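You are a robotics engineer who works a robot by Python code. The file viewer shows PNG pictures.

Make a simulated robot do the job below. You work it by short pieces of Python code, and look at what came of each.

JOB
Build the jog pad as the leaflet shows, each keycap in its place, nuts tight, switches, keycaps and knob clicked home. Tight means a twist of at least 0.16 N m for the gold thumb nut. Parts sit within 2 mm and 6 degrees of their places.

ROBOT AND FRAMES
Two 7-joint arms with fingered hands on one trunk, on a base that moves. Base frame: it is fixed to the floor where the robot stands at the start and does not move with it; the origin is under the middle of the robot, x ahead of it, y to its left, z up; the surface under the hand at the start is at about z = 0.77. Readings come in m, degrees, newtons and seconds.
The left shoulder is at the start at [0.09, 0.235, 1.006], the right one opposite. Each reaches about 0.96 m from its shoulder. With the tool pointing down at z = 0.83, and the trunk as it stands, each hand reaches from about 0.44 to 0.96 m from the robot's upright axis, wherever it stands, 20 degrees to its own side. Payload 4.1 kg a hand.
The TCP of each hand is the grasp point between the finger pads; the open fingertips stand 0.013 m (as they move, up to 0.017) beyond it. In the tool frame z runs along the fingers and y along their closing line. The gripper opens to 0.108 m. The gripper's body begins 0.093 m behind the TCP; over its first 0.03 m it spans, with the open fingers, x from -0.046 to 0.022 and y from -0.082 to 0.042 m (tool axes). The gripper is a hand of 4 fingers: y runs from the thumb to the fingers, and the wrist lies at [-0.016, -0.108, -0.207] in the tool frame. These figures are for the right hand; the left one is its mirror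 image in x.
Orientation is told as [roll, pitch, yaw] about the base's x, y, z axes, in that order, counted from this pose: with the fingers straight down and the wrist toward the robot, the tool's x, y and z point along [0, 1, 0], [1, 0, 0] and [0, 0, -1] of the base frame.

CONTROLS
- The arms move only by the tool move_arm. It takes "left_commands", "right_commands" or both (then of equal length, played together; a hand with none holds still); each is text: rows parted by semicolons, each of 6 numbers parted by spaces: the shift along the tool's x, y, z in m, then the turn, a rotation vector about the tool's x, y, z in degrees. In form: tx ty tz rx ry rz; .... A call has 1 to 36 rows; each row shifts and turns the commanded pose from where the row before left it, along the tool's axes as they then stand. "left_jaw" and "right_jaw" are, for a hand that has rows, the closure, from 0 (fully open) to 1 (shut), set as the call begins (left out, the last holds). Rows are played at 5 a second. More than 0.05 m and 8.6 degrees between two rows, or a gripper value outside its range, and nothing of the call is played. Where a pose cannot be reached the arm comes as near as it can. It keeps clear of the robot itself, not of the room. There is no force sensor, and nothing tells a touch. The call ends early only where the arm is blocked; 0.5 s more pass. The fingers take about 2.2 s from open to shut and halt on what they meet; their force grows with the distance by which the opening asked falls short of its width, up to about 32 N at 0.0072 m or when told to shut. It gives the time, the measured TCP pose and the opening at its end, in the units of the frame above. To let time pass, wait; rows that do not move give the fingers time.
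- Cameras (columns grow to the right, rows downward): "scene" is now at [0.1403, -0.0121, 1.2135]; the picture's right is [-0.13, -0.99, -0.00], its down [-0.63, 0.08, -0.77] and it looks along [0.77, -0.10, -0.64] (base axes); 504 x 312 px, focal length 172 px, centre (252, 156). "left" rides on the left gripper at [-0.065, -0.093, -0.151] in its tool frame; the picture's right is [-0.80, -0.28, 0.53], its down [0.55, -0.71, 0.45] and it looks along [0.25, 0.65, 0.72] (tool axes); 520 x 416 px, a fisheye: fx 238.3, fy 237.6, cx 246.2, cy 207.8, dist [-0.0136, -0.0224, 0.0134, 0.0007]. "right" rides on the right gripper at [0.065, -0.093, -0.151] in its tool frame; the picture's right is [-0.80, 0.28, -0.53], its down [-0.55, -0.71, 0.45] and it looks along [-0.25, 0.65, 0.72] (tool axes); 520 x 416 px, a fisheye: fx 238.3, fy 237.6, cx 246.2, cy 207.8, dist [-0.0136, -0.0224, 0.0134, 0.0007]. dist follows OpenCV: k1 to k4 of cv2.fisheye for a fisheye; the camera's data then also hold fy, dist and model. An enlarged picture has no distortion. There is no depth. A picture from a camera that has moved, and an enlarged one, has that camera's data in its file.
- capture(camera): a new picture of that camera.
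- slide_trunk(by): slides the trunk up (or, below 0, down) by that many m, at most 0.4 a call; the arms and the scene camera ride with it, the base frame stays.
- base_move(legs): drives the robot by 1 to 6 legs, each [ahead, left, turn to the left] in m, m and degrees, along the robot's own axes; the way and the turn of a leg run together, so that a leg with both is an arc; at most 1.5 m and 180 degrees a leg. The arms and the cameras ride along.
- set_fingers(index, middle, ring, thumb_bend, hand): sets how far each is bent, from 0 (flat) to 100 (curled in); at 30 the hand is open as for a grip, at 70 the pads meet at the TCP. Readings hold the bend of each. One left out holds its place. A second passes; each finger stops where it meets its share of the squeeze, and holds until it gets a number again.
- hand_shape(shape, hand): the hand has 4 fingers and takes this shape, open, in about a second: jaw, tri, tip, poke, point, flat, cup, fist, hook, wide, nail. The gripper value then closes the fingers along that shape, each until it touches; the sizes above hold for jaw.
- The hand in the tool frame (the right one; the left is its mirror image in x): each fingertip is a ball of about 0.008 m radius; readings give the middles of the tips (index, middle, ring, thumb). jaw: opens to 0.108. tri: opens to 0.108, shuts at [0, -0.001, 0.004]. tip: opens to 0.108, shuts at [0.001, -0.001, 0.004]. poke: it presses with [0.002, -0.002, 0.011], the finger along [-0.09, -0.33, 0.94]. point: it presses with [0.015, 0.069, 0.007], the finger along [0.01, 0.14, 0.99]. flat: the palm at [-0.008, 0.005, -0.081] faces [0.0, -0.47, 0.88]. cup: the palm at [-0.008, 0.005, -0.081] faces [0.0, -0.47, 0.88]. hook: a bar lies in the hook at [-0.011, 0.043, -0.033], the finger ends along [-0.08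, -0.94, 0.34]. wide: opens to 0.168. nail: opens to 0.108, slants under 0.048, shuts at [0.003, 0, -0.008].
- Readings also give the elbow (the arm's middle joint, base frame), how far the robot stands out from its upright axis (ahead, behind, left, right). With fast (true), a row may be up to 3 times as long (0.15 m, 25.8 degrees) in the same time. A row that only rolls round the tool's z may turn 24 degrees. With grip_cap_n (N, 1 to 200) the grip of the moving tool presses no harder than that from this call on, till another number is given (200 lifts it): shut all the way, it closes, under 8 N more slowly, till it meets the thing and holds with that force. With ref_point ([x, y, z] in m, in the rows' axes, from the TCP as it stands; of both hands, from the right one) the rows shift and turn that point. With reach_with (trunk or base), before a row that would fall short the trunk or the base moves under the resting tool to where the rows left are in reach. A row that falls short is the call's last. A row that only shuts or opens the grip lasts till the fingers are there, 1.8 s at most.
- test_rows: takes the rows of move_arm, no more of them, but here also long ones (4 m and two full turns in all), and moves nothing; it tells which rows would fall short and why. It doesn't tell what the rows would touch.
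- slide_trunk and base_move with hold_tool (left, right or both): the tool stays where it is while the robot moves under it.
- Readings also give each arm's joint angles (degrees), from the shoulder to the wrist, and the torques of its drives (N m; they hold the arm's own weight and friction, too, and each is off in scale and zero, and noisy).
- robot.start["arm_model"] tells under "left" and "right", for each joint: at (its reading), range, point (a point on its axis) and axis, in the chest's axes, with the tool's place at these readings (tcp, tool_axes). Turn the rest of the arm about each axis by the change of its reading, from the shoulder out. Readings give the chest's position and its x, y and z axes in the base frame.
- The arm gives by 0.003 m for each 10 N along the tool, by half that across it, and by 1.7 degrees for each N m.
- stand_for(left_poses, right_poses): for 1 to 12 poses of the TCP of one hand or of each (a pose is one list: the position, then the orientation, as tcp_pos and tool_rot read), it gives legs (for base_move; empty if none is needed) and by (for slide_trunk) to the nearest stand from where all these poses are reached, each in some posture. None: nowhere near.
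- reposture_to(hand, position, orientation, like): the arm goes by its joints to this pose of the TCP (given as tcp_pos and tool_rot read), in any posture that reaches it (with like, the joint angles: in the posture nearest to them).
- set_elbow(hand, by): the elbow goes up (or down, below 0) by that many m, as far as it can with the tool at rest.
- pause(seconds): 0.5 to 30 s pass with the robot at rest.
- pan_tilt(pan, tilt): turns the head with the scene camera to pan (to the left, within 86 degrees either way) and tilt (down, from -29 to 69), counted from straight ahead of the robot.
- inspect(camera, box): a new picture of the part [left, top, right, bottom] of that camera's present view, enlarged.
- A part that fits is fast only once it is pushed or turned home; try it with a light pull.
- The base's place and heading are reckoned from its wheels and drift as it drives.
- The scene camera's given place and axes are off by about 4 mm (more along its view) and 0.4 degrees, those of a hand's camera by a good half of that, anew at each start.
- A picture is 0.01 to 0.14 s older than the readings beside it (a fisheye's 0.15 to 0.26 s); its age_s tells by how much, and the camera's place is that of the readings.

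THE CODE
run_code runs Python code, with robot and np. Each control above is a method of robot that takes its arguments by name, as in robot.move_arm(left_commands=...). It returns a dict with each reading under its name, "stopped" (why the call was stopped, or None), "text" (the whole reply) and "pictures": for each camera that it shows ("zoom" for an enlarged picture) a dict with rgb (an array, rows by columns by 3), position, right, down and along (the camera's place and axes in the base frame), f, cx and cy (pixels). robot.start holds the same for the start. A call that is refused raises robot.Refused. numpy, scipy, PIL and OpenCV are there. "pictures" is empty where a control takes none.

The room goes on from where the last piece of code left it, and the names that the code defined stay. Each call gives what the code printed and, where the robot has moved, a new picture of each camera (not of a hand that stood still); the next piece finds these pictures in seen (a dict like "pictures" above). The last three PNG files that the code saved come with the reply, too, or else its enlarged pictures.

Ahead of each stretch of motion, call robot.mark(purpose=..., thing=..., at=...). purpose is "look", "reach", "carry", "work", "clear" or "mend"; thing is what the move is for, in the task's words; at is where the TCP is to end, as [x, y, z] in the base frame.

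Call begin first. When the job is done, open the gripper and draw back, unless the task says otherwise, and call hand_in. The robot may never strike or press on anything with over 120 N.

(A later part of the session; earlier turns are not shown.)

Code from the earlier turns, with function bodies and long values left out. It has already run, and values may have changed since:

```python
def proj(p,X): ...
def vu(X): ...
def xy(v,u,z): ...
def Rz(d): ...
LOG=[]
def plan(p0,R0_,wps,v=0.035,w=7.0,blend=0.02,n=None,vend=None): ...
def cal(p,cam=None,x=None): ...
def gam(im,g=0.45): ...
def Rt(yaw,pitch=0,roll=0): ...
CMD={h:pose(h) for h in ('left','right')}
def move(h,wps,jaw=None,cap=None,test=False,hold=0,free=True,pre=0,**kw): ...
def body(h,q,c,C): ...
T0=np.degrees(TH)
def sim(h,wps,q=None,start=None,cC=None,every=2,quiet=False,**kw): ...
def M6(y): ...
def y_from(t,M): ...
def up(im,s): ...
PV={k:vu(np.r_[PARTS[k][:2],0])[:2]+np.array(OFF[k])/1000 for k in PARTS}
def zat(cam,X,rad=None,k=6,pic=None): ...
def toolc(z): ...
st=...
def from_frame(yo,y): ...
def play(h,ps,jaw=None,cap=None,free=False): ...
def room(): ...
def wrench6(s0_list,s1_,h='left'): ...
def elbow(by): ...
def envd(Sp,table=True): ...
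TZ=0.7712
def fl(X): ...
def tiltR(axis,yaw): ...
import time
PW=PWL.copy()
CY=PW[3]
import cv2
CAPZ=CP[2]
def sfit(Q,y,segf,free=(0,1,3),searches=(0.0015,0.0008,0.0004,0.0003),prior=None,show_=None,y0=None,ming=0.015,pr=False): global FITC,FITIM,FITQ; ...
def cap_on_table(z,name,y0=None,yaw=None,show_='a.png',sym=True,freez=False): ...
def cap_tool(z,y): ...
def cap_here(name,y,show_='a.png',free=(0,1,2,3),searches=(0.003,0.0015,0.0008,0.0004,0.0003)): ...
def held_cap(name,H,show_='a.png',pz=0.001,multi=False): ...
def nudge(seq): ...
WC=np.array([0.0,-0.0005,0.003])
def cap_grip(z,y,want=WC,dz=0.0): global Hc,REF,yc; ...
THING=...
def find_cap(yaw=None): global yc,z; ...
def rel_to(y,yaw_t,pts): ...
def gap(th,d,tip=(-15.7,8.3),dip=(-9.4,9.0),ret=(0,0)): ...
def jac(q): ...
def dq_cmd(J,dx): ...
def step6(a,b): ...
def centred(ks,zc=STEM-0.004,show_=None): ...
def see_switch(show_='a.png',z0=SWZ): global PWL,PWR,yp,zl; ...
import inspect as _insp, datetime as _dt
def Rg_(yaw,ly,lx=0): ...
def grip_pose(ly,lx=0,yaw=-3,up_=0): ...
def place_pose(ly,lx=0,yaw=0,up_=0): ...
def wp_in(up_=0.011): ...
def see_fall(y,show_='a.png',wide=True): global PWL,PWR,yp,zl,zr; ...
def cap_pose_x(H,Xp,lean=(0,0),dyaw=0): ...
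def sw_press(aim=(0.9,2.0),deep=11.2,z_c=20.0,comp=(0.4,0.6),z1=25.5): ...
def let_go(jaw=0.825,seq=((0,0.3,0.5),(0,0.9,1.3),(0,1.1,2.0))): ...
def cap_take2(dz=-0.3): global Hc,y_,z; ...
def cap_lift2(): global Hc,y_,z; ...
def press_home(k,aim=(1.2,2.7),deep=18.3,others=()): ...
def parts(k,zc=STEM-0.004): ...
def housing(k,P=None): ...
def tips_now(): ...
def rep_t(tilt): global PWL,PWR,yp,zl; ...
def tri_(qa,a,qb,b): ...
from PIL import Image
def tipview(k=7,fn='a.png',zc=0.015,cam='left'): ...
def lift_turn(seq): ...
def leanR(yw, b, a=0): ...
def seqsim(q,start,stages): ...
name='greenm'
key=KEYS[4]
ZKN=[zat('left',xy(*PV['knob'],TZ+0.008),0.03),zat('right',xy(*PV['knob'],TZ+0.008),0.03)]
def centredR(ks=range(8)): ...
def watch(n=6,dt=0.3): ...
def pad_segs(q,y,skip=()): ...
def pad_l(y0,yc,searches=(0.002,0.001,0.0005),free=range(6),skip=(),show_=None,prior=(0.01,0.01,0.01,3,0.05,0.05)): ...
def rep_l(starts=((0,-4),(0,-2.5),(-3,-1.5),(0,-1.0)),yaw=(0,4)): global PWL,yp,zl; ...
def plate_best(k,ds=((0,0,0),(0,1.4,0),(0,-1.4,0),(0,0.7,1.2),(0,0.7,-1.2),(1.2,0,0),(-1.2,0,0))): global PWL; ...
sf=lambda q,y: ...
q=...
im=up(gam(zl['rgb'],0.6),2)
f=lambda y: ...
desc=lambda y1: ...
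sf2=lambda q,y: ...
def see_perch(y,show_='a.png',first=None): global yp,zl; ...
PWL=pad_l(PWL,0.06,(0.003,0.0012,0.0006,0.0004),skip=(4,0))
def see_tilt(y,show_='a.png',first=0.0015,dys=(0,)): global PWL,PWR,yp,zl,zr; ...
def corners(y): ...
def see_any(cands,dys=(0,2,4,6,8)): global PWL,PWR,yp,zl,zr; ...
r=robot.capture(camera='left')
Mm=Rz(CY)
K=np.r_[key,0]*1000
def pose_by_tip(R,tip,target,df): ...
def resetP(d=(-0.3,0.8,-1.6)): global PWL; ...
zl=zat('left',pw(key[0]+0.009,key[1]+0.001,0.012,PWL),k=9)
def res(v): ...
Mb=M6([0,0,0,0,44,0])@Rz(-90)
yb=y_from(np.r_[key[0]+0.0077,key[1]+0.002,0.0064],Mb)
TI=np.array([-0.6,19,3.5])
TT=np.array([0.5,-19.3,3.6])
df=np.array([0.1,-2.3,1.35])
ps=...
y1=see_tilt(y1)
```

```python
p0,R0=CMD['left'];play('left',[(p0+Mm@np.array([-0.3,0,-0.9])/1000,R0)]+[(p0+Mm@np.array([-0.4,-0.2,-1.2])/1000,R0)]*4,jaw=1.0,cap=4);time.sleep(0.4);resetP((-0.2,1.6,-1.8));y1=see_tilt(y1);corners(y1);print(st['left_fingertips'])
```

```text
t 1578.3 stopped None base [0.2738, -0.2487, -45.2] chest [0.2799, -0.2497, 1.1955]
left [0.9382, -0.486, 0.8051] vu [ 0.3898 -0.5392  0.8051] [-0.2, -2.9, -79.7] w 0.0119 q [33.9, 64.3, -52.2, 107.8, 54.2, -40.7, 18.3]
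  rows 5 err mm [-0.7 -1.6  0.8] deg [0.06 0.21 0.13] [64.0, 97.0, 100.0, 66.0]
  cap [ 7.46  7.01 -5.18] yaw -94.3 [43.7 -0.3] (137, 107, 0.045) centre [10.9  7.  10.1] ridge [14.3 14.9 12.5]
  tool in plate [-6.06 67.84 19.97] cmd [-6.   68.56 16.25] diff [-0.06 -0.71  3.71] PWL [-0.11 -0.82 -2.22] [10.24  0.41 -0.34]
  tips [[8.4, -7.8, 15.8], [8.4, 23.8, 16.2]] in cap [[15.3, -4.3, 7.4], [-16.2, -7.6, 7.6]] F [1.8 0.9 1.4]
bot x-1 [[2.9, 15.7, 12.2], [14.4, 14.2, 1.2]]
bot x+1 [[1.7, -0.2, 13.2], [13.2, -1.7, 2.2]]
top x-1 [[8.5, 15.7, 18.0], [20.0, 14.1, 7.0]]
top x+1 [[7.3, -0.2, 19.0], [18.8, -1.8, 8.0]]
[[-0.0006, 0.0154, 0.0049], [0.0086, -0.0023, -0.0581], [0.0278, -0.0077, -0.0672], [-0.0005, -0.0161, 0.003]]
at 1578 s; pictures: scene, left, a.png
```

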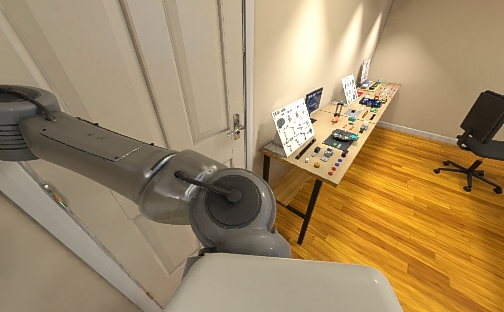

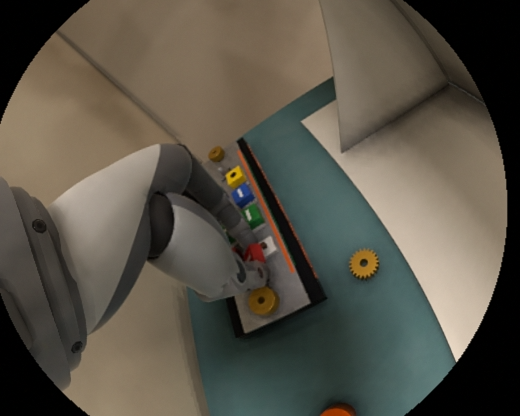

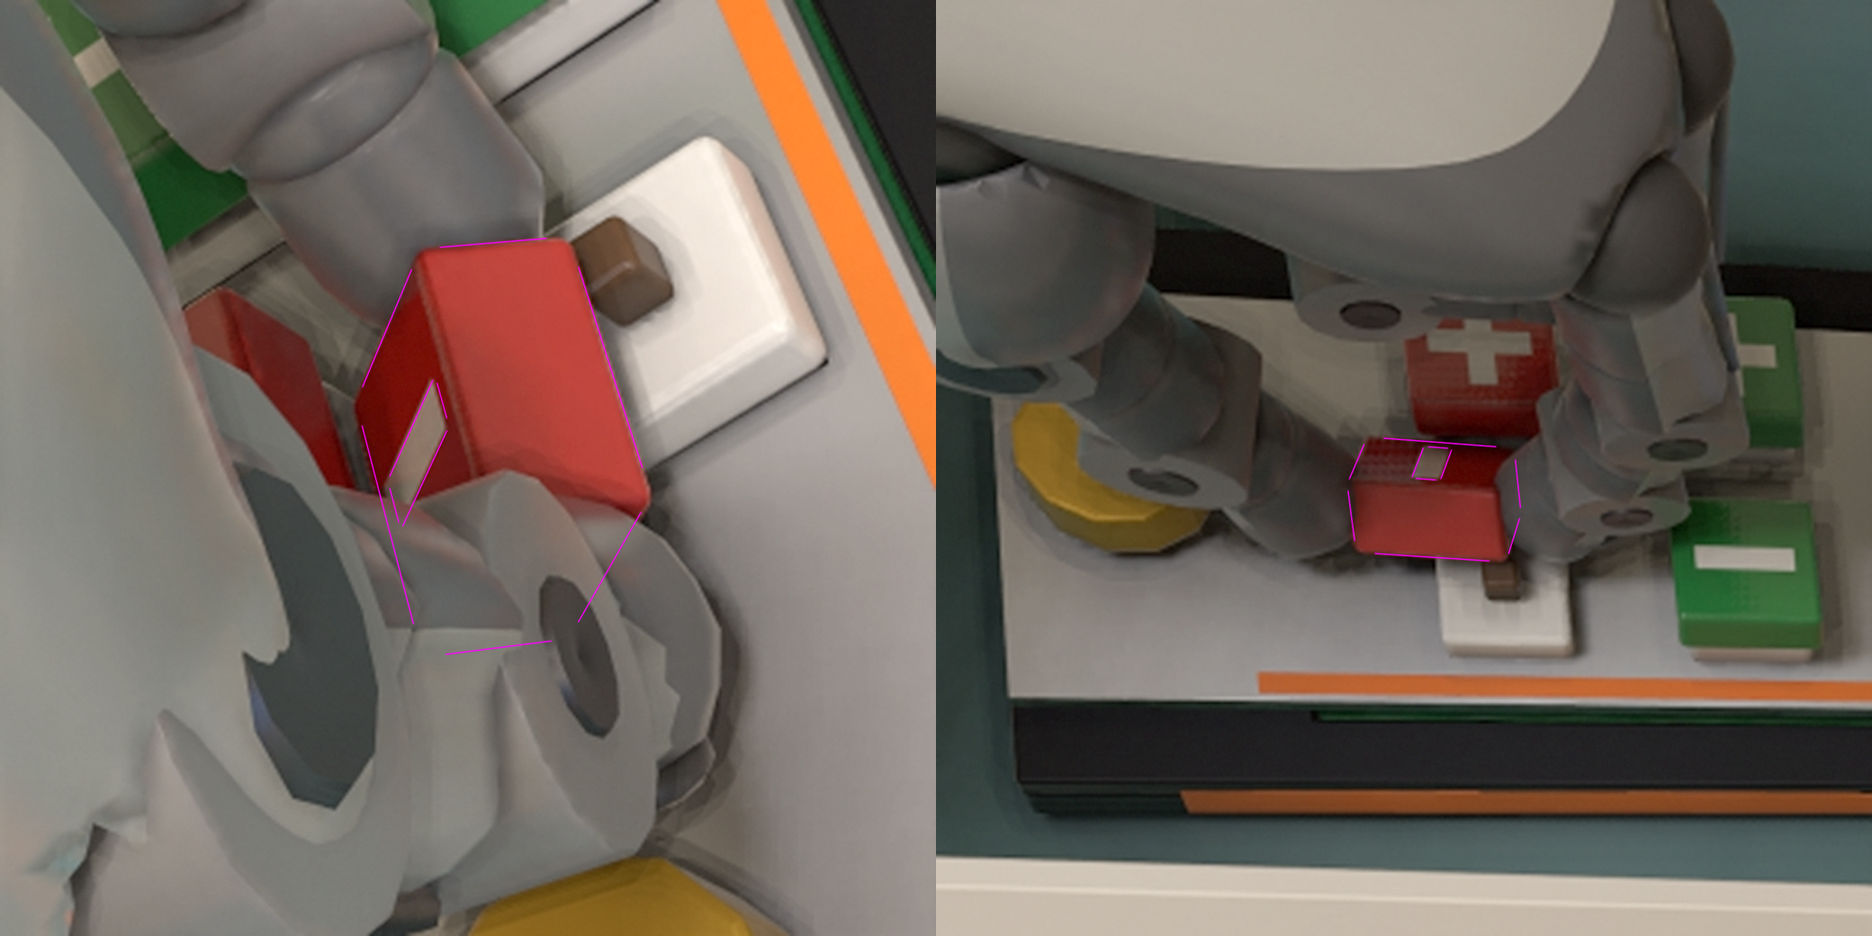

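```python
nudge([(0,0,1.5),(0,0,3.5),(0,0,6)]);time.sleep(0.8);resetP((-0.2,1.2,-1.8));ya=y1.copy();ya[2]+=0.004;ya[1]-=0.001;yb=ya.copy();yb[2]+=0.0015;y1=see_any([ya,yb,y1],dys=(0,1.2));corners(y1);print(st['left_fingertips'])
```

```text
t 1579.2 stopped None base [0.2738, -0.2487, -45.2] chest [0.2799, -0.2498, 1.1955]
left [0.9395, -0.4867, 0.8111] vu [ 0.391  -0.54    0.8111] [-0.1, -2.9, -79.7] w 0.0118 q [34.2, 64.6, -52.1, 108.3, 54.6, -41.1, 18.5]
  rows 3 err mm [ 0.6 -2.3  0.8] deg [0.08 0.12 0.14] [64.0, 97.0, 100.0, 66.0]
  cap [ 7.11  7.1  -1.68] yaw -94.8 [43.8 -0.9] (133, 104, 0.035) centre [10.6  7.  13.6] ridge [14.  14.9 16. ]
  tool in plate [-5.66 66.52 22.02] cmd [-6.   68.56 22.25] diff [ 0.34 -2.04 -0.23] PWL [-0.09  0.91  1.26] [10.31  0.1  -0.07]
  tips [[8.8, -9.1, 17.9], [9.5, 23.0, 17.2]] in cap [[16.4, -2.6, 7.1], [-15.6, -4.8, 6.6]] F [ 1.  -1.  -1.7]
bot x-1 [[2.7, 15.8, 15.7], [14.1, 14.2, 4.7]]
bot x+1 [[1.3, -0.1, 16.7], [12.8, -1.7, 5.6]]
top x-1 [[8.3, 15.7, 21.6], [19.7, 14.1, 10.5]]
top x+1 [[6.9, -0.2, 22.5], [18.4, -1.8, 11.5]]
[[-0.0006, 0.0154, 0.0049], [0.0086, -0.0023, -0.0581], [0.0278, -0.0077, -0.0672], [0.0002, -0.0167, 0.004]]
at 1579 s; pictures: scene, left, a.png
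```

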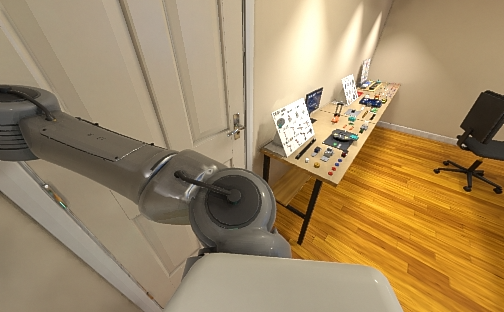

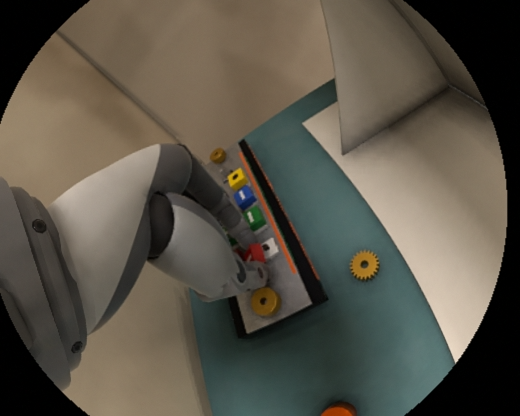

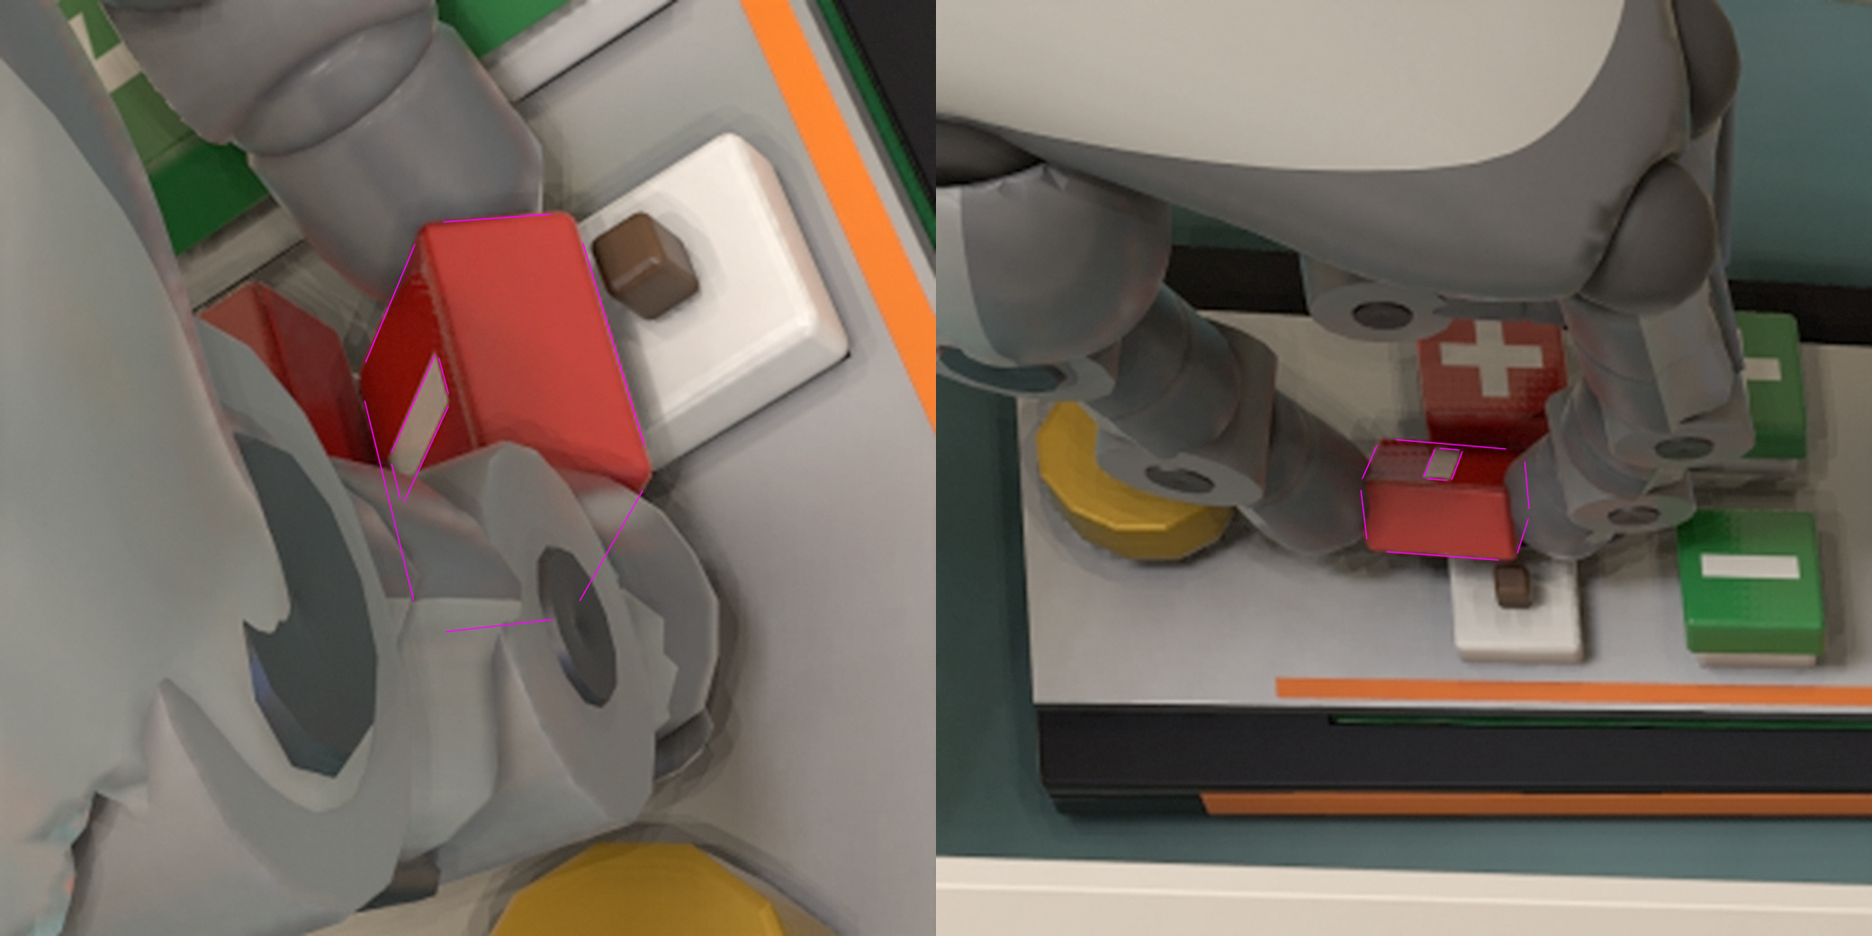

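```python
Hc=cap_tool(zl,from_frame(y1,PWL))[:2];print(np.round(Hc[0]*1000,1),np.round(Hc[1],2))
r=robot.capture(camera='right');q=cal(r['pictures']['right']);im=up(gam(r['pictures']['right']['rgb'],0.7),2)
for v in np.arange(0.28,0.46,0.02):
    for u in np.arange(-0.52,-0.34,0.02):
        c=proj(q,xy(v,u,TZ)[None])[0]*2;cv2.circle(im,(int(c[0]),int(c[1])),2,(255,0,255) if abs(v-0.34)>0.001 and abs(u+0.44)>0.001 else (0,255,255),-1)
Image.fromarray(im).save('a.png')
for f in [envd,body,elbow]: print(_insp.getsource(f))
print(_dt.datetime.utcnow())
```

```text
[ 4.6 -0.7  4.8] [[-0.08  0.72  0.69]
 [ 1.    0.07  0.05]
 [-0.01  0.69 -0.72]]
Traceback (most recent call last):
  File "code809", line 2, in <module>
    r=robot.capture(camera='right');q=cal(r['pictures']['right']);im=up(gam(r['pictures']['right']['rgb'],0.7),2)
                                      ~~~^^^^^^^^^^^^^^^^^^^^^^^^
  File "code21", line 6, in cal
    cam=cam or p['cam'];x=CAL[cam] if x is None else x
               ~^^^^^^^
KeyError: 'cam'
at 1579 s; pictures: none, as the robot has not moved
```

```python
z_=zat('right',xy(0.35,-0.45,TZ),k=2.0);q=cal(z_);im=up(gam(z_['rgb'],0.7),2)
for v in np.arange(0.28,0.46,0.02):
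    for u in np.arange(-0.52,-0.34,0.02):
        c=proj(q,xy(v,u,TZ)[None])[0]*2;cv2.circle(im,(int(c[0]),int(c[1])),3,(255,0,255) if abs(v-0.34)>0.001 and abs(u+0.44)>0.001 else (0,255,255),-1)
Image.fromarray(im).save('a.png')
```

```text
at 1579 s; pictures: a.png
```

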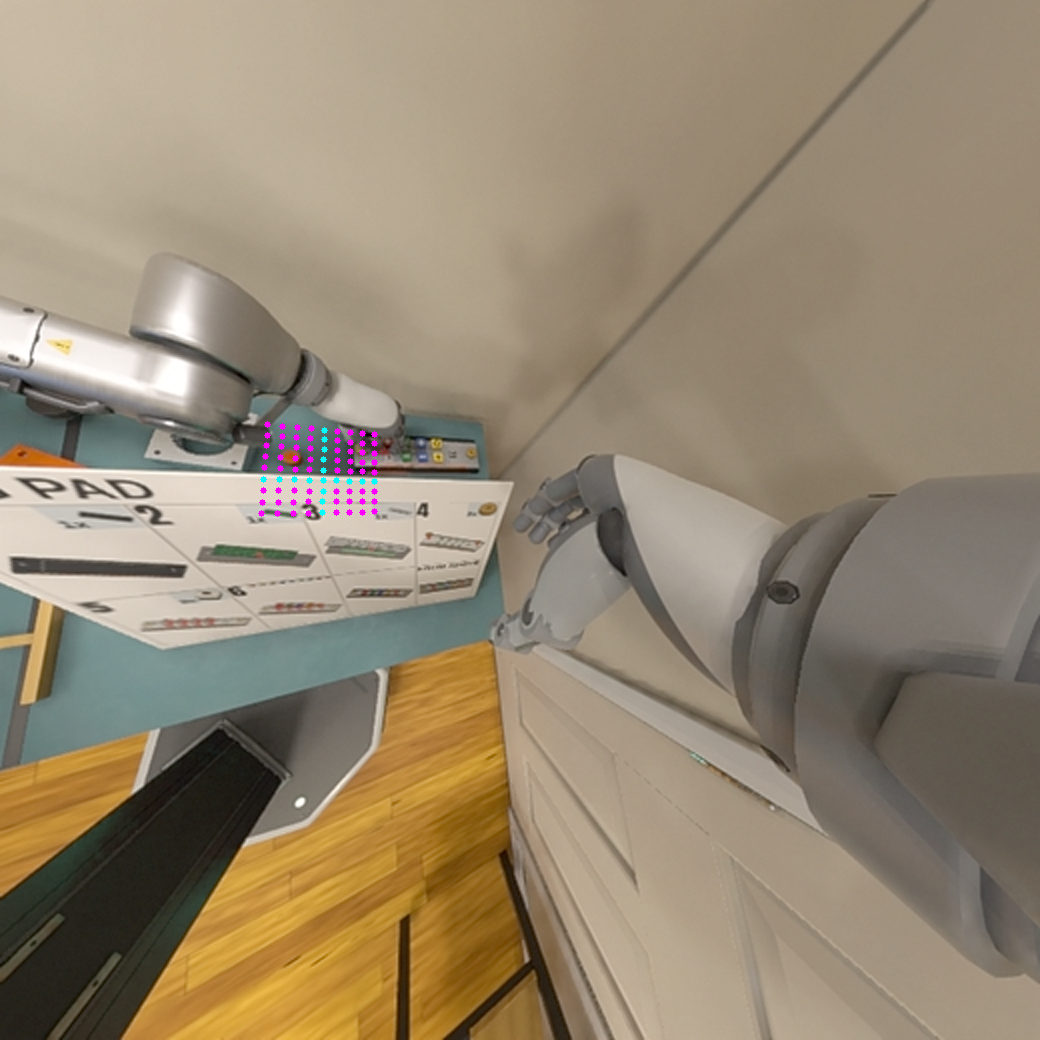

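```python
import io,contextlib
def simw(wp,**kw):
    b=io.StringIO()
    with contextlib.redirect_stdout(b): o=sim('left',wp,quiet=True,**kw)
    return b.getvalue().strip(),o
def Rset(yaw,b): return Rz(CY+yaw+90)@tiltR((-b,0),0)@Rt(-90)
p0,R0=CMD['left']
for sp in ((0.335,-0.445),(0.36,-0.44)):
  for ys,b in ((-150,0),(-150,12),(-135,0),(-135,12),(-120,0),(-120,12),(-105,15),(-60,0),(-60,12),(-45,0),(-45,10),(-30,0)):
    X=xy(*sp,TZ+0.02);R=Rset(ys,b);t,o=simw([(p0+[0,0,0.025],R0),(X+[0,0,0.04],R),(X,R)],v=0.04,w=6,blend=0.015)
    yp_=ys+90 if ys<-90 else ys-90;R2=Rt(CY+yp_);t2,_=simw([(X+[0,0,0.02],Rt(CY+(ys+yp_)/2)),(X+[0,0,0.0],R2),(X-[0,0,0.008],R2)],q=o[0],start=o[1],v=0.04,w=6)
    print(sp,ys,b,t,'|',t2)
```

```text
(0.335, -0.445) -150 0 rows 14 worst (0.023, 'back', 1, 11) end [ 40  70 -55 105 108 -59 -65] | rows 18 worst (-0.007, 'leaf', 0, 16) end [ 14  62 -44 126  20 -63  60]
(0.335, -0.445) -150 12 rows 14 worst (0.048, 'back', 1, 11) end [ 37  75 -57 114 101 -45 -67] | rows 18 worst (-0.007, 'leaf', 0, 16) end [ 14  62 -44 126  20 -63  60]
(0.335, -0.445) -135 0 rows 12 worst (0.041, 'back', 1, 9) end [ 38  73 -56 111 100 -47 -48] | rows 18 worst (-0.025, 'leaf', 0, 16) end [ 14  56 -43 126  14 -76  72]
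(0.335, -0.445) -135 12 rows 12 worst (0.04, 'leaf', 0, 10) end [ 35  77 -61 119  84 -34 -42] | rows 18 worst (-0.026, 'leaf', 0, 16) end [ 13  55 -42 126  13 -77  70]
(0.335, -0.445) -120 0 rows 9 worst (0.051, 'leaf', 0, 7) end [ 35  76 -58 117  85 -38 -24] | rows 18 worst (-0.042, 'leaf', 0, 16) end [ 15  51 -43 125   9 -89  82]
(0.335, -0.445) -120 12 rows 9 worst (0.017, 'leaf', 0, 6) end [ 29  77 -59 123  58 -32 -10] | rows 18 worst (-0.041, 'leaf', 0, 16) end [ 14  48 -41 125   8 -90  79]
(0.335, -0.445) -105 15 rows 8 worst (0.003, 'leaf', 0, 5) end [ 21  72 -53 125  32 -41  16] | rows 18 worst (-0.042, 'leaf', 0, 15) end [  15   43  -41  123    5 -102   89]
(0.335, -0.445) -60 0 rows 9 worst (-0.022, 'leaf', 0, 6) end [ 16  64 -46 126  21 -63  62] | rows 18 worst (-0.004, 'leaf', 0, 0) end [ 45  71 -62 105 110 -55 -67]
(0.335, -0.445) -60 12 rows 9 worst (-0.038, 'leaf', 0, 6) end [ 20  60 -52 127  12 -76  61] | rows 18 worst (-0.027, 'leaf', 0, 0) end [ 46  71 -64 105 111 -54 -68]
(0.335, -0.445) -45 0 rows 12 worst (-0.04, 'leaf', 0, 9) end [ 16  59 -46 127  15 -76  74] | rows 18 worst (-0.022, 'leaf', 0, 0) end [ 44  74 -65 110 103 -43 -50]
(0.335, -0.445) -45 10 rows 12 worst (-0.041, 'leaf', 0, 11) end [ 22  56 -52 126  12 -87  72] | rows 18 worst (-0.039, 'leaf', 0, 0) end [ 44  75 -66 110 104 -42 -50]
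(0.335, -0.445) -30 0 rows 14 worst (-0.041, 'leaf', 0, 13) end [ 18  54 -46 126  11 -89  85] | rows 18 worst (-0.039, 'leaf', 0, 0) end [ 42  77 -69 116  86 -32 -24]
(0.36, -0.44) -150 0 rows 14 worst (-0.002, 'back', 1, 11) end [ 40  70 -53 101 110 -62 -69] | rows 18 worst (0.001, 'back', 1, 0) end [ 14  64 -43 123  23 -60  58]
(0.36, -0.44) -150 12 rows 14 worst (0.023, 'back', 1, 11) end [ 36  75 -55 109 105 -47 -73] | rows 18 worst (0.013, 'g1', 2, 17) end [ 15  65 -44 123  23 -59  59]
(0.36, -0.44) -135 0 rows 12 worst (0.015, 'back', 1, 9) end [ 38  73 -54 107 104 -50 -53] | rows 18 worst (-0.004, 'leaf', 0, 16) end [ 14  59 -43 124  16 -72  71]
(0.36, -0.44) -135 12 rows 12 worst (0.049, 'back', 1, 9) end [ 35  78 -59 116  91 -35 -49] | rows 18 worst (-0.005, 'g1', 0, 17) end [ 14  58 -42 124  16 -73  70]
(0.36, -0.44) -120 0 rows 9 worst (0.038, 'back', 1, 6) end [ 35  76 -56 113  91 -39 -31] | rows 18 worst (-0.034, 'g1', 0, 17) end [ 15  53 -42 123  12 -86  81]
(0.36, -0.44) -120 12 rows 9 worst (0.038, 'leaf', 0, 6) end [ 30  78 -59 120  65 -31 -17] | rows 18 worst (-0.036, 'g1', 0, 17) end [ 14  51 -40 123  11 -86  79]
(0.36, -0.44) -105 15 rows 8 worst (0.022, 'leaf', 0, 5) end [ 21  74 -53 123  36 -37  13] | rows 18 worst (-0.04, 'g1', 0, 17) end [ 15  45 -39 121   8 -99  88]
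(0.36, -0.44) -60 0 rows 9 worst (-0.002, 'leaf', 0, 6) end [ 16  66 -44 124  23 -60  60] | rows 18 worst (-0.002, 'back', 1, 17) end [ 44  70 -59 100 112 -58 -71]
(0.36, -0.44) -60 12 rows 9 worst (-0.025, 'leaf', 0, 6) end [ 20  62 -50 125  15 -72  59] | rows 18 worst (-0.006, 'leaf', 0, 0) end [ 45  71 -61 100 113 -58 -72]
(0.36, -0.44) -45 0 rows 12 worst (-0.02, 'leaf', 0, 9) end [ 16  61 -44 125  17 -72  73] | rows 18 worst (-0.001, 'leaf', 0, 0) end [ 42  74 -62 106 107 -46 -55]
(0.36, -0.44) -45 10 rows 12 worst (-0.037, 'leaf', 0, 9) end [ 21  59 -50 124  13 -83  71] | rows 18 worst (-0.025, 'g1', 0, 0) end [ 43  74 -63 106 107 -45 -55]
(0.36, -0.44) -30 0 rows 14 worst (-0.036, 'leaf', 0, 11) end [ 17  56 -45 124  14 -85  84] | rows 18 worst (-0.025, 'g1', 0, 0) end [ 41  77 -66 112  93 -34 -32]
at 1579 s; pictures: none, as the robot has not moved
```

```python
CORN=np.array([[a,b,c] for a in (-.008,.008) for b in (-.008,.008) for c in (.0009,.009)])
def low_edge(p,R,H):
    M=R@H[1];P=p+R@H[0]-M@[0,0,CAPZ]+CORN@M.T;i=np.argsort(P[:,2])[:2];return P[i].mean(0)-[0,0,0.0009],P[i,2]-0.0009,np.degrees(np.arccos(M[2,2]))
Rs=Rset(-155,16);e,zz,tl=low_edge(np.zeros(3),Rs,Hc);Xs=xy(0.351,-0.449,TZ)-e;print(np.round(e*1000,1),zz,tl,vu(Xs))
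p0,R0=CMD['left'];wp=[(p0+[0,0,0.024],R0),(Xs+[0,0,0.045],Rs),(Xs+[0,0,0.006],Rs)]
t,o=simw(wp,v=0.025,w=5,blend=0.012);print(t)
X=xy(0.348,-0.441,TZ+0.012);print(simw([(X+[0,0,0.02],Rt(CY-125)),(X+[0,0,0.012],Rt(CY-65)),(X,Rt(CY-65))],q=o[0],start=o[1],v=0.04,w=6)[0])
for p,R in plan(p0,R0,wp,v=0.025,w=5,blend=0.012): print(np.round(vu(low_edge(p,R,Hc)[0]-[0,0,TZ])*1000).astype(int),end=' ')
```

```text
[  5.5  -6.7 -16. ] [-0.0161 -0.0159] 28.21098281652738 [ 0.3465 -0.4417  0.7872]
rows 18 worst (0.036, 'back', 1, 16) end [ 36  76 -55 112 105 -45 -78]
rows 18 worst (0.002, 'g1', 2, 17) end [ 15  66 -46 124  24 -56  56]
[ 395 -538   31] [ 393 -535   44] [ 391 -529   45] [ 388 -523   45] [ 385 -516   45] [ 382 -510   45] [ 379 -504   45] [ 376 -497   45] [ 373 -491   45] [ 370 -484   45] [ 366 -478   45] [ 363 -471   45] [ 360 -465   45] [ 356 -459   45] [ 353 -453   44] [ 351 -449   30] [ 351 -449   13] [ 351 -449    6]
at 1579 s; pictures: none, as the robot has not moved
```

```python
Rs=Rset(-158,17);e,zz,tl=low_edge(np.zeros(3),Rs,Hc);Xs=xy(0.354,-0.450,TZ)-e;print(np.round(e*1000,1),zz,tl,vu(Xs))
wp=[(p0+[0,0,0.024],R0),(Xs+[0,0,0.045],Rs),(Xs+[0,0,0.006],Rs)]
t,o=simw(wp,v=0.02,w=5,blend=0.012);print(t)
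X=xy(0.351,-0.442,TZ+0.012);t2=simw([(X+[0,0,0.02],Rt(CY-125)),(X+[0,0,0.012],Rt(CY-72)),(X,Rt(CY-72))],q=o[0],start=o[1],v=0.04,w=6)[0];print(t2)
if float(t.split('(')[1].split(',')[0])>0.02:
    robot.mark(purpose='mend',thing=THING[name],at=fl(Xs))
    move('left',wp,v=0.02,w=5,blend=0.012,free=False);REF=[LOG[-1]];time.sleep(0.5);y_,Hc,z=held_cap(name,Hc,pz=0.001,multi=True);print(room())
    pt,Rt_=toolc(z);print(np.round((low_edge(pt,Rt_,Hc)[1]-TZ)*1000,1),low_edge(pt,Rt_,Hc)[2])
```

```text
[  5.2  -7.1 -15.8] [-0.016  -0.0157] 27.25849065061323 [ 0.3498 -0.4422  0.787 ]
rows 19 worst (0.029, 'back', 1, 15) end [ 36  75 -54 111 107 -48 -83]
rows 18 worst (0.008, 'g1', 2, 17) end [ 17  68 -47 123  29 -50  49]
t 1583.4 stopped None base [0.2738, -0.2487, -45.2] chest [0.2799, -0.2494, 1.195]
left [0.8857, -0.396, 0.7937] vu [ 0.3497 -0.443   0.7937] [16.6, -0.3, -147.6] w 0.0134 q [34.5, 74.6, -52.5, 110.2, 107.1, -48.1, -82.8]
  rows 19 err mm [ 0.1 -0.8  0.7] deg [-0.03  0.33  0.24] [64.0, 98.0, 100.0, 65.0]
  top in tool [ 4.5 -0.9  4.2] yaw -4.4 axis in tool [39.8  3.9] (68, 65, 0.024) tips [[-0.6, 15.4, 4.9], [1.2, -16.4, 2.9]]
(0.028, 'back')
[7.6 8.2] 27.79659221933455
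at 1583 s; pictures: scene, left, a.png
```

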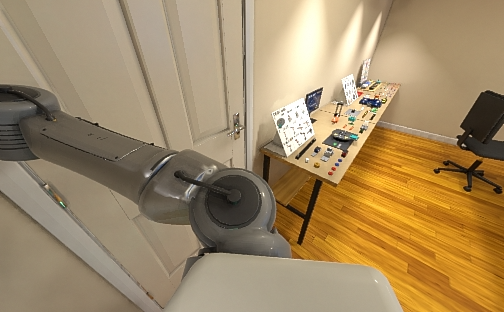

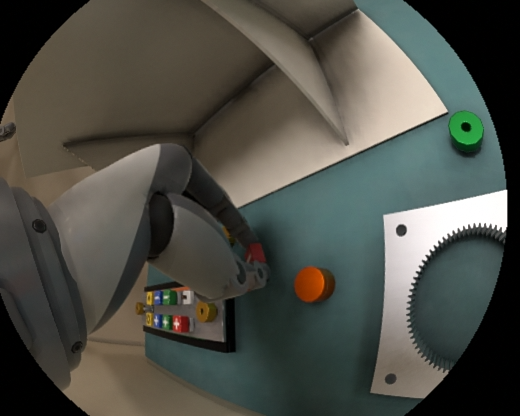

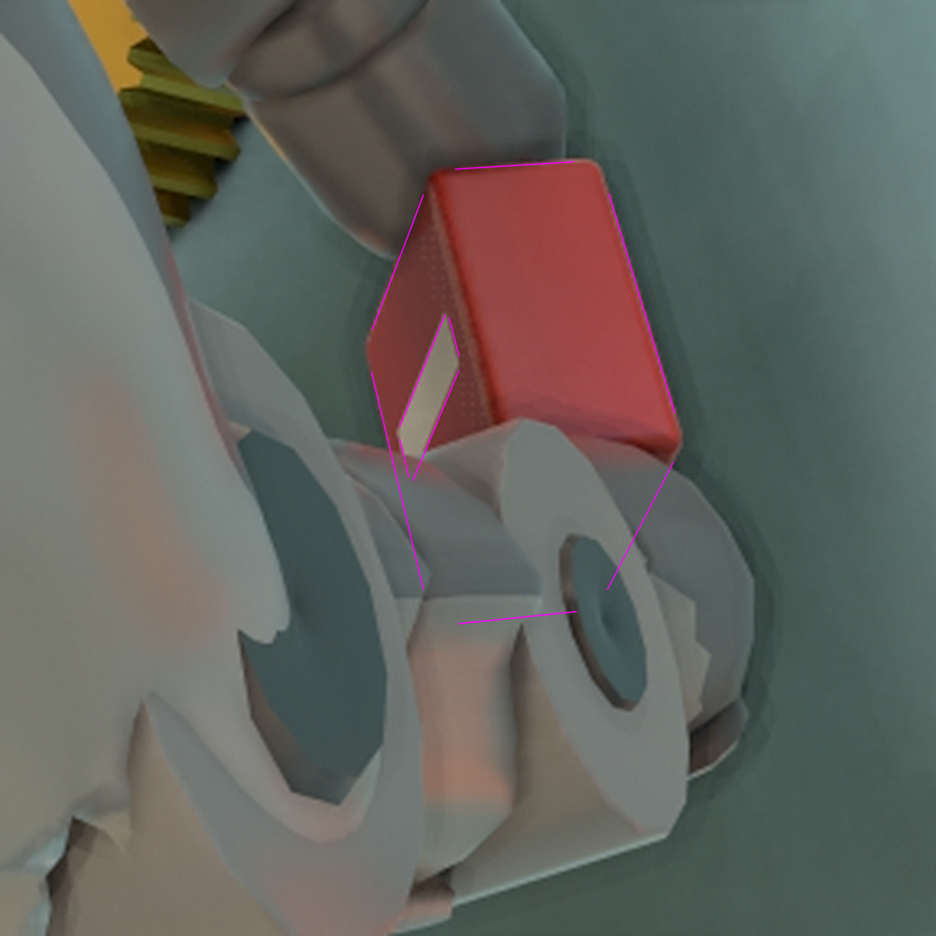

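```python
nudge([(0,0,-3.5),(0,0,-6.8),(0,0,-8.2),(0,0,-8.4)]);print(np.round(wrench6(REF,st)[0][:3],1))
p0,R0=CMD['left'];play('left',[(p0,R0),(p0,R0),(p0+[0,0,0.003],R0),(p0+[0,0,0.008],R0)],jaw=0.77,cap=5);time.sleep(0.8)
z=zat('left',xy(0.351,-0.442,TZ+0.005),k=5);Image.fromarray(up(gam(z['rgb'],0.7),2)).save('b.png')
PV[name]=(0.351,-0.442)
```

```text
t 1584.3 stopped None base [0.2738, -0.2487, -45.2] chest [0.2799, -0.2494, 1.195]
left [0.8852, -0.3957, 0.7858] vu [ 0.3493 -0.4426  0.7858] [16.6, -0.3, -147.6] w 0.0134 q [34.0, 74.0, -52.8, 109.8, 106.6, -47.7, -83.1]
  rows 4 err mm [-0.4 -0.5  1.2] deg [-0.03  0.33  0.24] [64.0, 98.0, 100.0, 65.0]
[-0.3  0.4  0.9]
t 1586.6 stopped None base [0.2738, -0.2487, -45.2] chest [0.2799, -0.2494, 1.195]
left [0.8855, -0.3957, 0.7917] vu [ 0.3496 -0.4427  0.7917] [16.6, -0.3, -147.6] w 0.0231 q [34.4, 74.5, -52.3, 110.2, 107.0, -48.1, -82.7]
  rows 4 err mm [-0.1 -0.5 -0.9] deg [-0.03  0.33  0.24] [59.0, 93.0, 95.0, 61.0]
at 1587 s; pictures: scene, left, b.png
```

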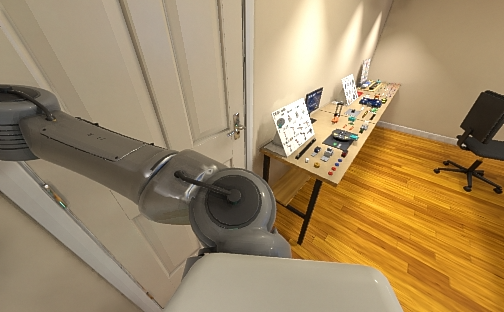

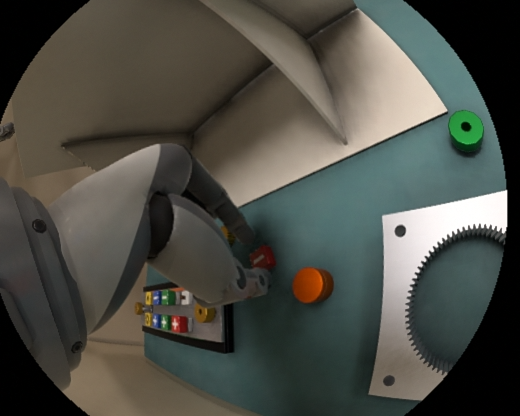

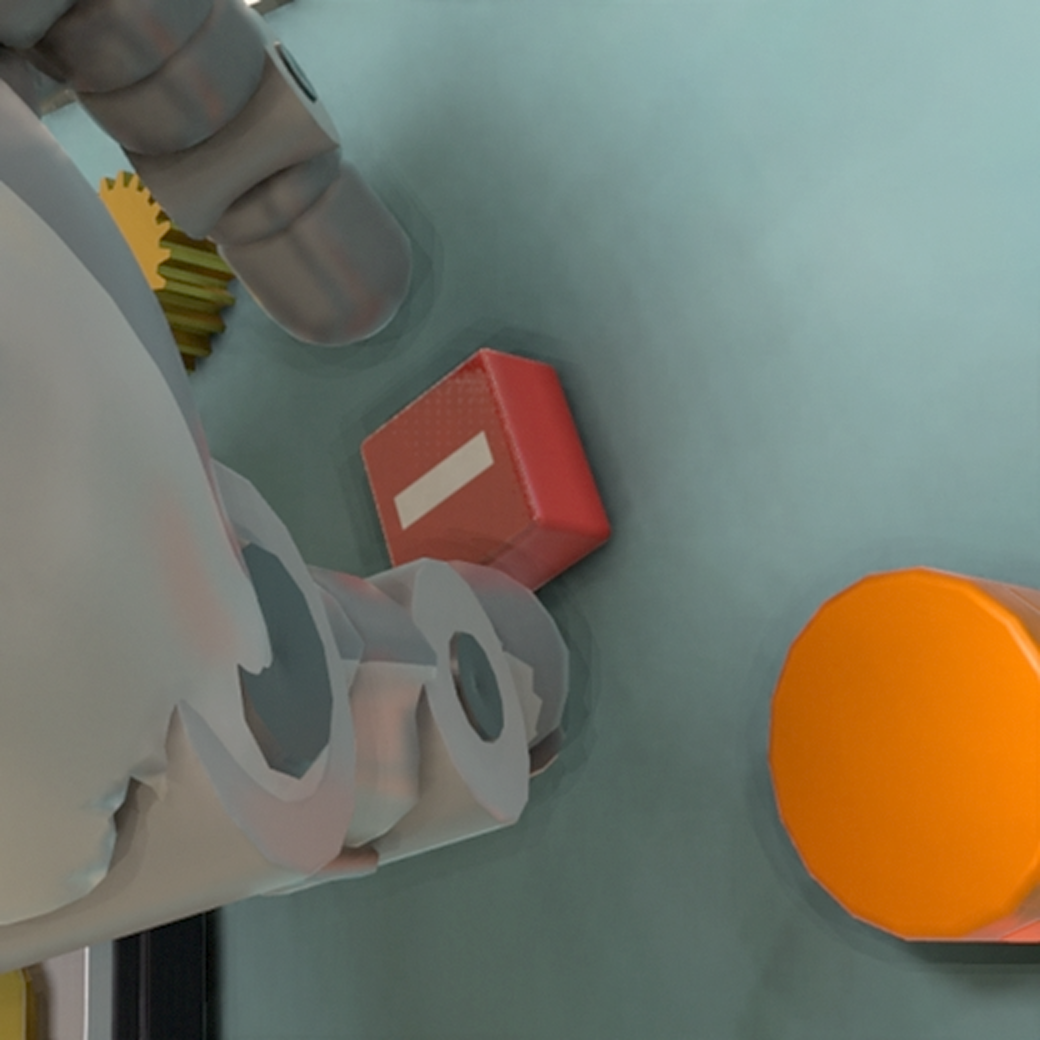

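```python
ZKN.append(zat('left',xy(0.374,-0.403,TZ+0.009),k=6)) if isinstance(ZKN,list) else print(type(ZKN))
PV[name]=(0.349,-0.440)
z=zat('left',xy(*PV[name],TZ+0.005),k=8);yc=cap_on_table(z,name,y0=np.r_[xy(*PV[name],TZ),T0+20,0,0]);print(vu(yc[:3]),yc[3]-T0,FITQ,WC)
Rp_=Rt(yc[3]-90);X=yc[:3]+[0,0,CAPZ]-Rp_@WC;p0,R0=CMD['left']
wp=[(p0+[0,0,0.008],None),(X+[0,0,0.016],Rt(yc[3]-130)),(X+[0,0,0.013],Rp_),(X+[0,0,0.010],Rp_)]
print(simw(wp,v=0.03,w=7,blend=0.004)[0]);print(simw(wp+[(X,Rp_)],v=0.03,w=7,blend=0.004)[0])
```

```text
sfit [ 0.8892 -0.3987  0.7712 28.0177  0.      0.    ] (78, 77, 0.029)
[ 0.3528 -0.4462  0.7712] 20.40810516180074 (78, 77, 0.029) [ 0.     -0.0005  0.003 ]
rows 15 worst (0.014, 'g1', 2, 14) end [ 18  68 -46 123  31 -52  48]
rows 16 worst (0.011, 'g1', 2, 15) end [ 17  67 -46 122  30 -51  47]
at 1587 s; pictures: a.png
```

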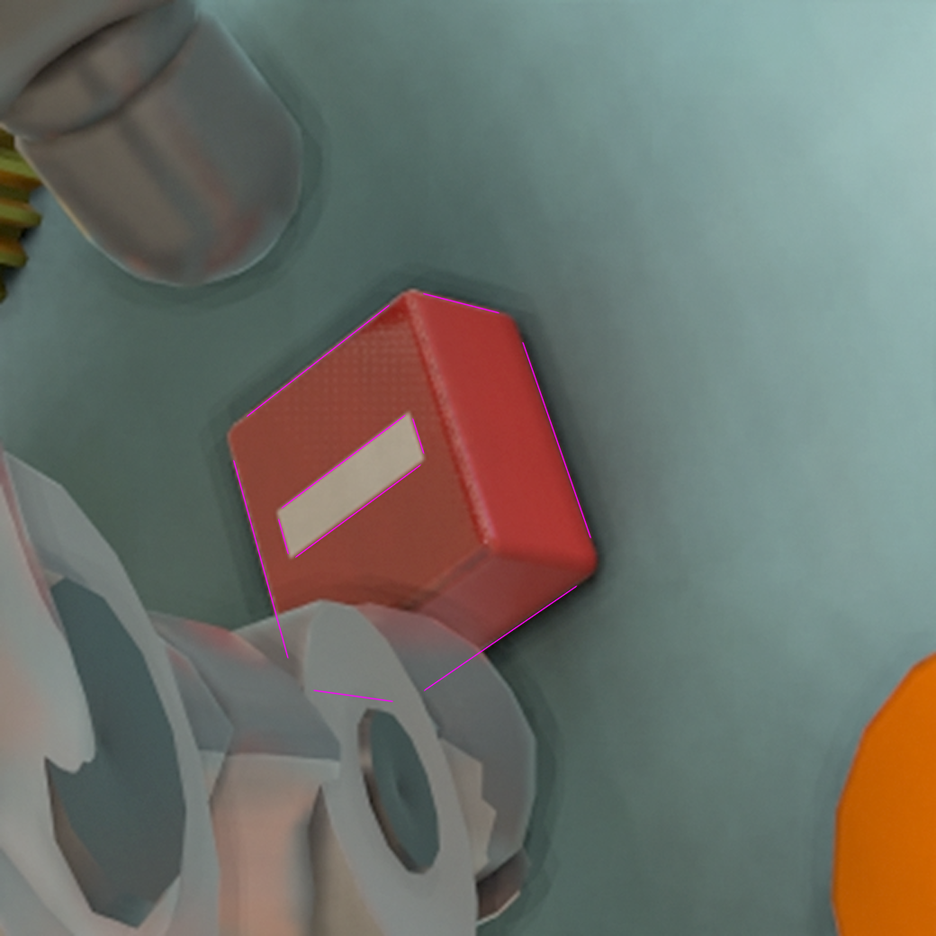

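```python
robot.mark(purpose='reach',thing=THING[name],at=fl(X));move('left',wp,v=0.03,w=7,blend=0.004,free=False,jaw=0.77,cap=5);time.sleep(0.5);yc,z=cap_here(name,yc);print(room(),st['left_fingertips'])
```

```text
t 1590.1 stopped None base [0.2738, -0.2487, -45.2] chest [0.2808, -0.25, 1.1942]
left [0.8897, -0.3998, 0.7934] vu [ 0.3532 -0.4473  0.7934] [0.1, -0.1, -62.0] w 0.0231 q [17.0, 68.2, -45.1, 123.3, 30.4, -51.5, 47.5]
  rows 15 err mm [ 0.3 -0.6 -0.7] deg [-0.04 -0.14 -0.02] [59.0, 93.0, 95.0, 61.0]
sfit [ 0.8861 -0.399   0.7712 27.8341  0.      0.    ] (75, 75, 0.027)
  top in tool: by size [-2.  -2.6 14.2] by table [-1.9 -2.5 14.5] yaw -0.3 (75, 75, 0.013) cmd z-TZ 22.9
(0.016, 'g1') [[-0.0004, 0.0207, 0.0051], [0.0088, -0.004, -0.0506], [0.027, -0.0076, -0.0607], [0.0017, -0.0207, 0.003]]
at 1590 s; pictures: scene, left, a.png
```

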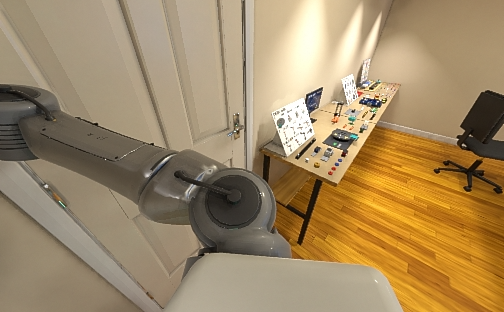

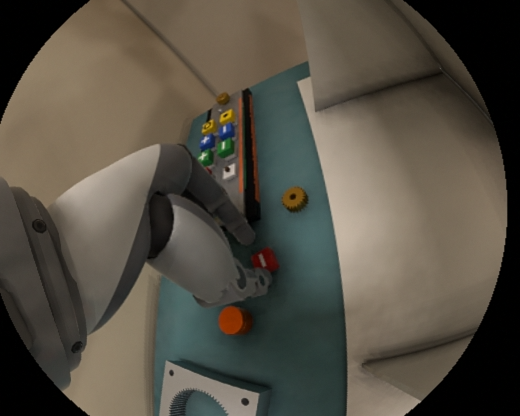

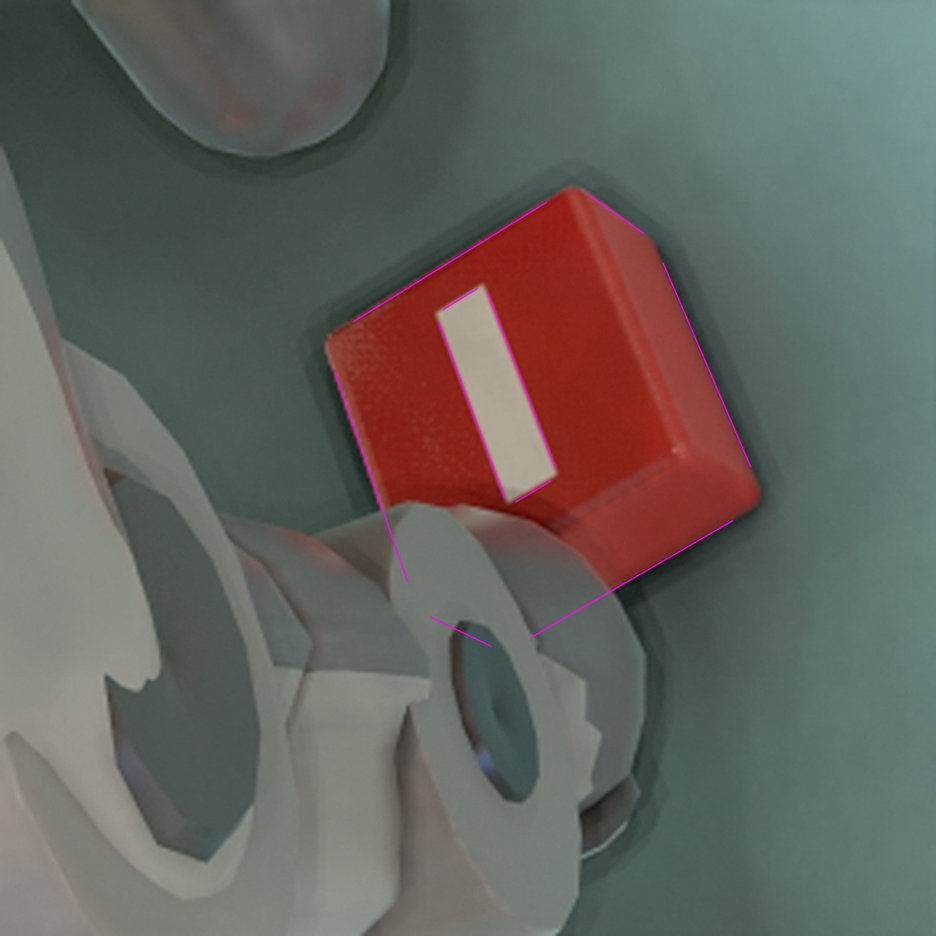

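```python
z=cap_grip(z,yc,dz=-0.0003)
```

```text
step [ -2.7   0.9 -11.6] turn -0.3
t 1591.3 stopped None base [0.2738, -0.2487, -45.2] chest [0.2807, -0.2501, 1.1942]
left [0.8852, -0.401, 0.7819] vu [ 0.3486 -0.4479  0.7819] [0.1, 0.0, -62.0] w 0.0259 q [16.1, 67.0, -45.5, 122.4, 28.9, -51.1, 47.4]
  rows 4 err mm [-1.5 -2.7 -0.6] deg [ 0.05 -0.09  0.23] [61.0, 93.0, 95.0, 61.0]
sfit [ 0.8856 -0.3987  0.7712 28.2214  0.      0.    ] (80, 77, 0.016)
  top in tool: by size [ 0.  -1.2  2.9] by table [-0.1 -1.4  2.7] yaw -0.0 (80, 77, 0.012) cmd z-TZ 11.3
  tips [[0.0, -21.3, 9.2], [1.7, 19.4, 9.7]] F [-0.7 -2.1 -0.7]
at 1591 s; pictures: scene, left, a.png
```

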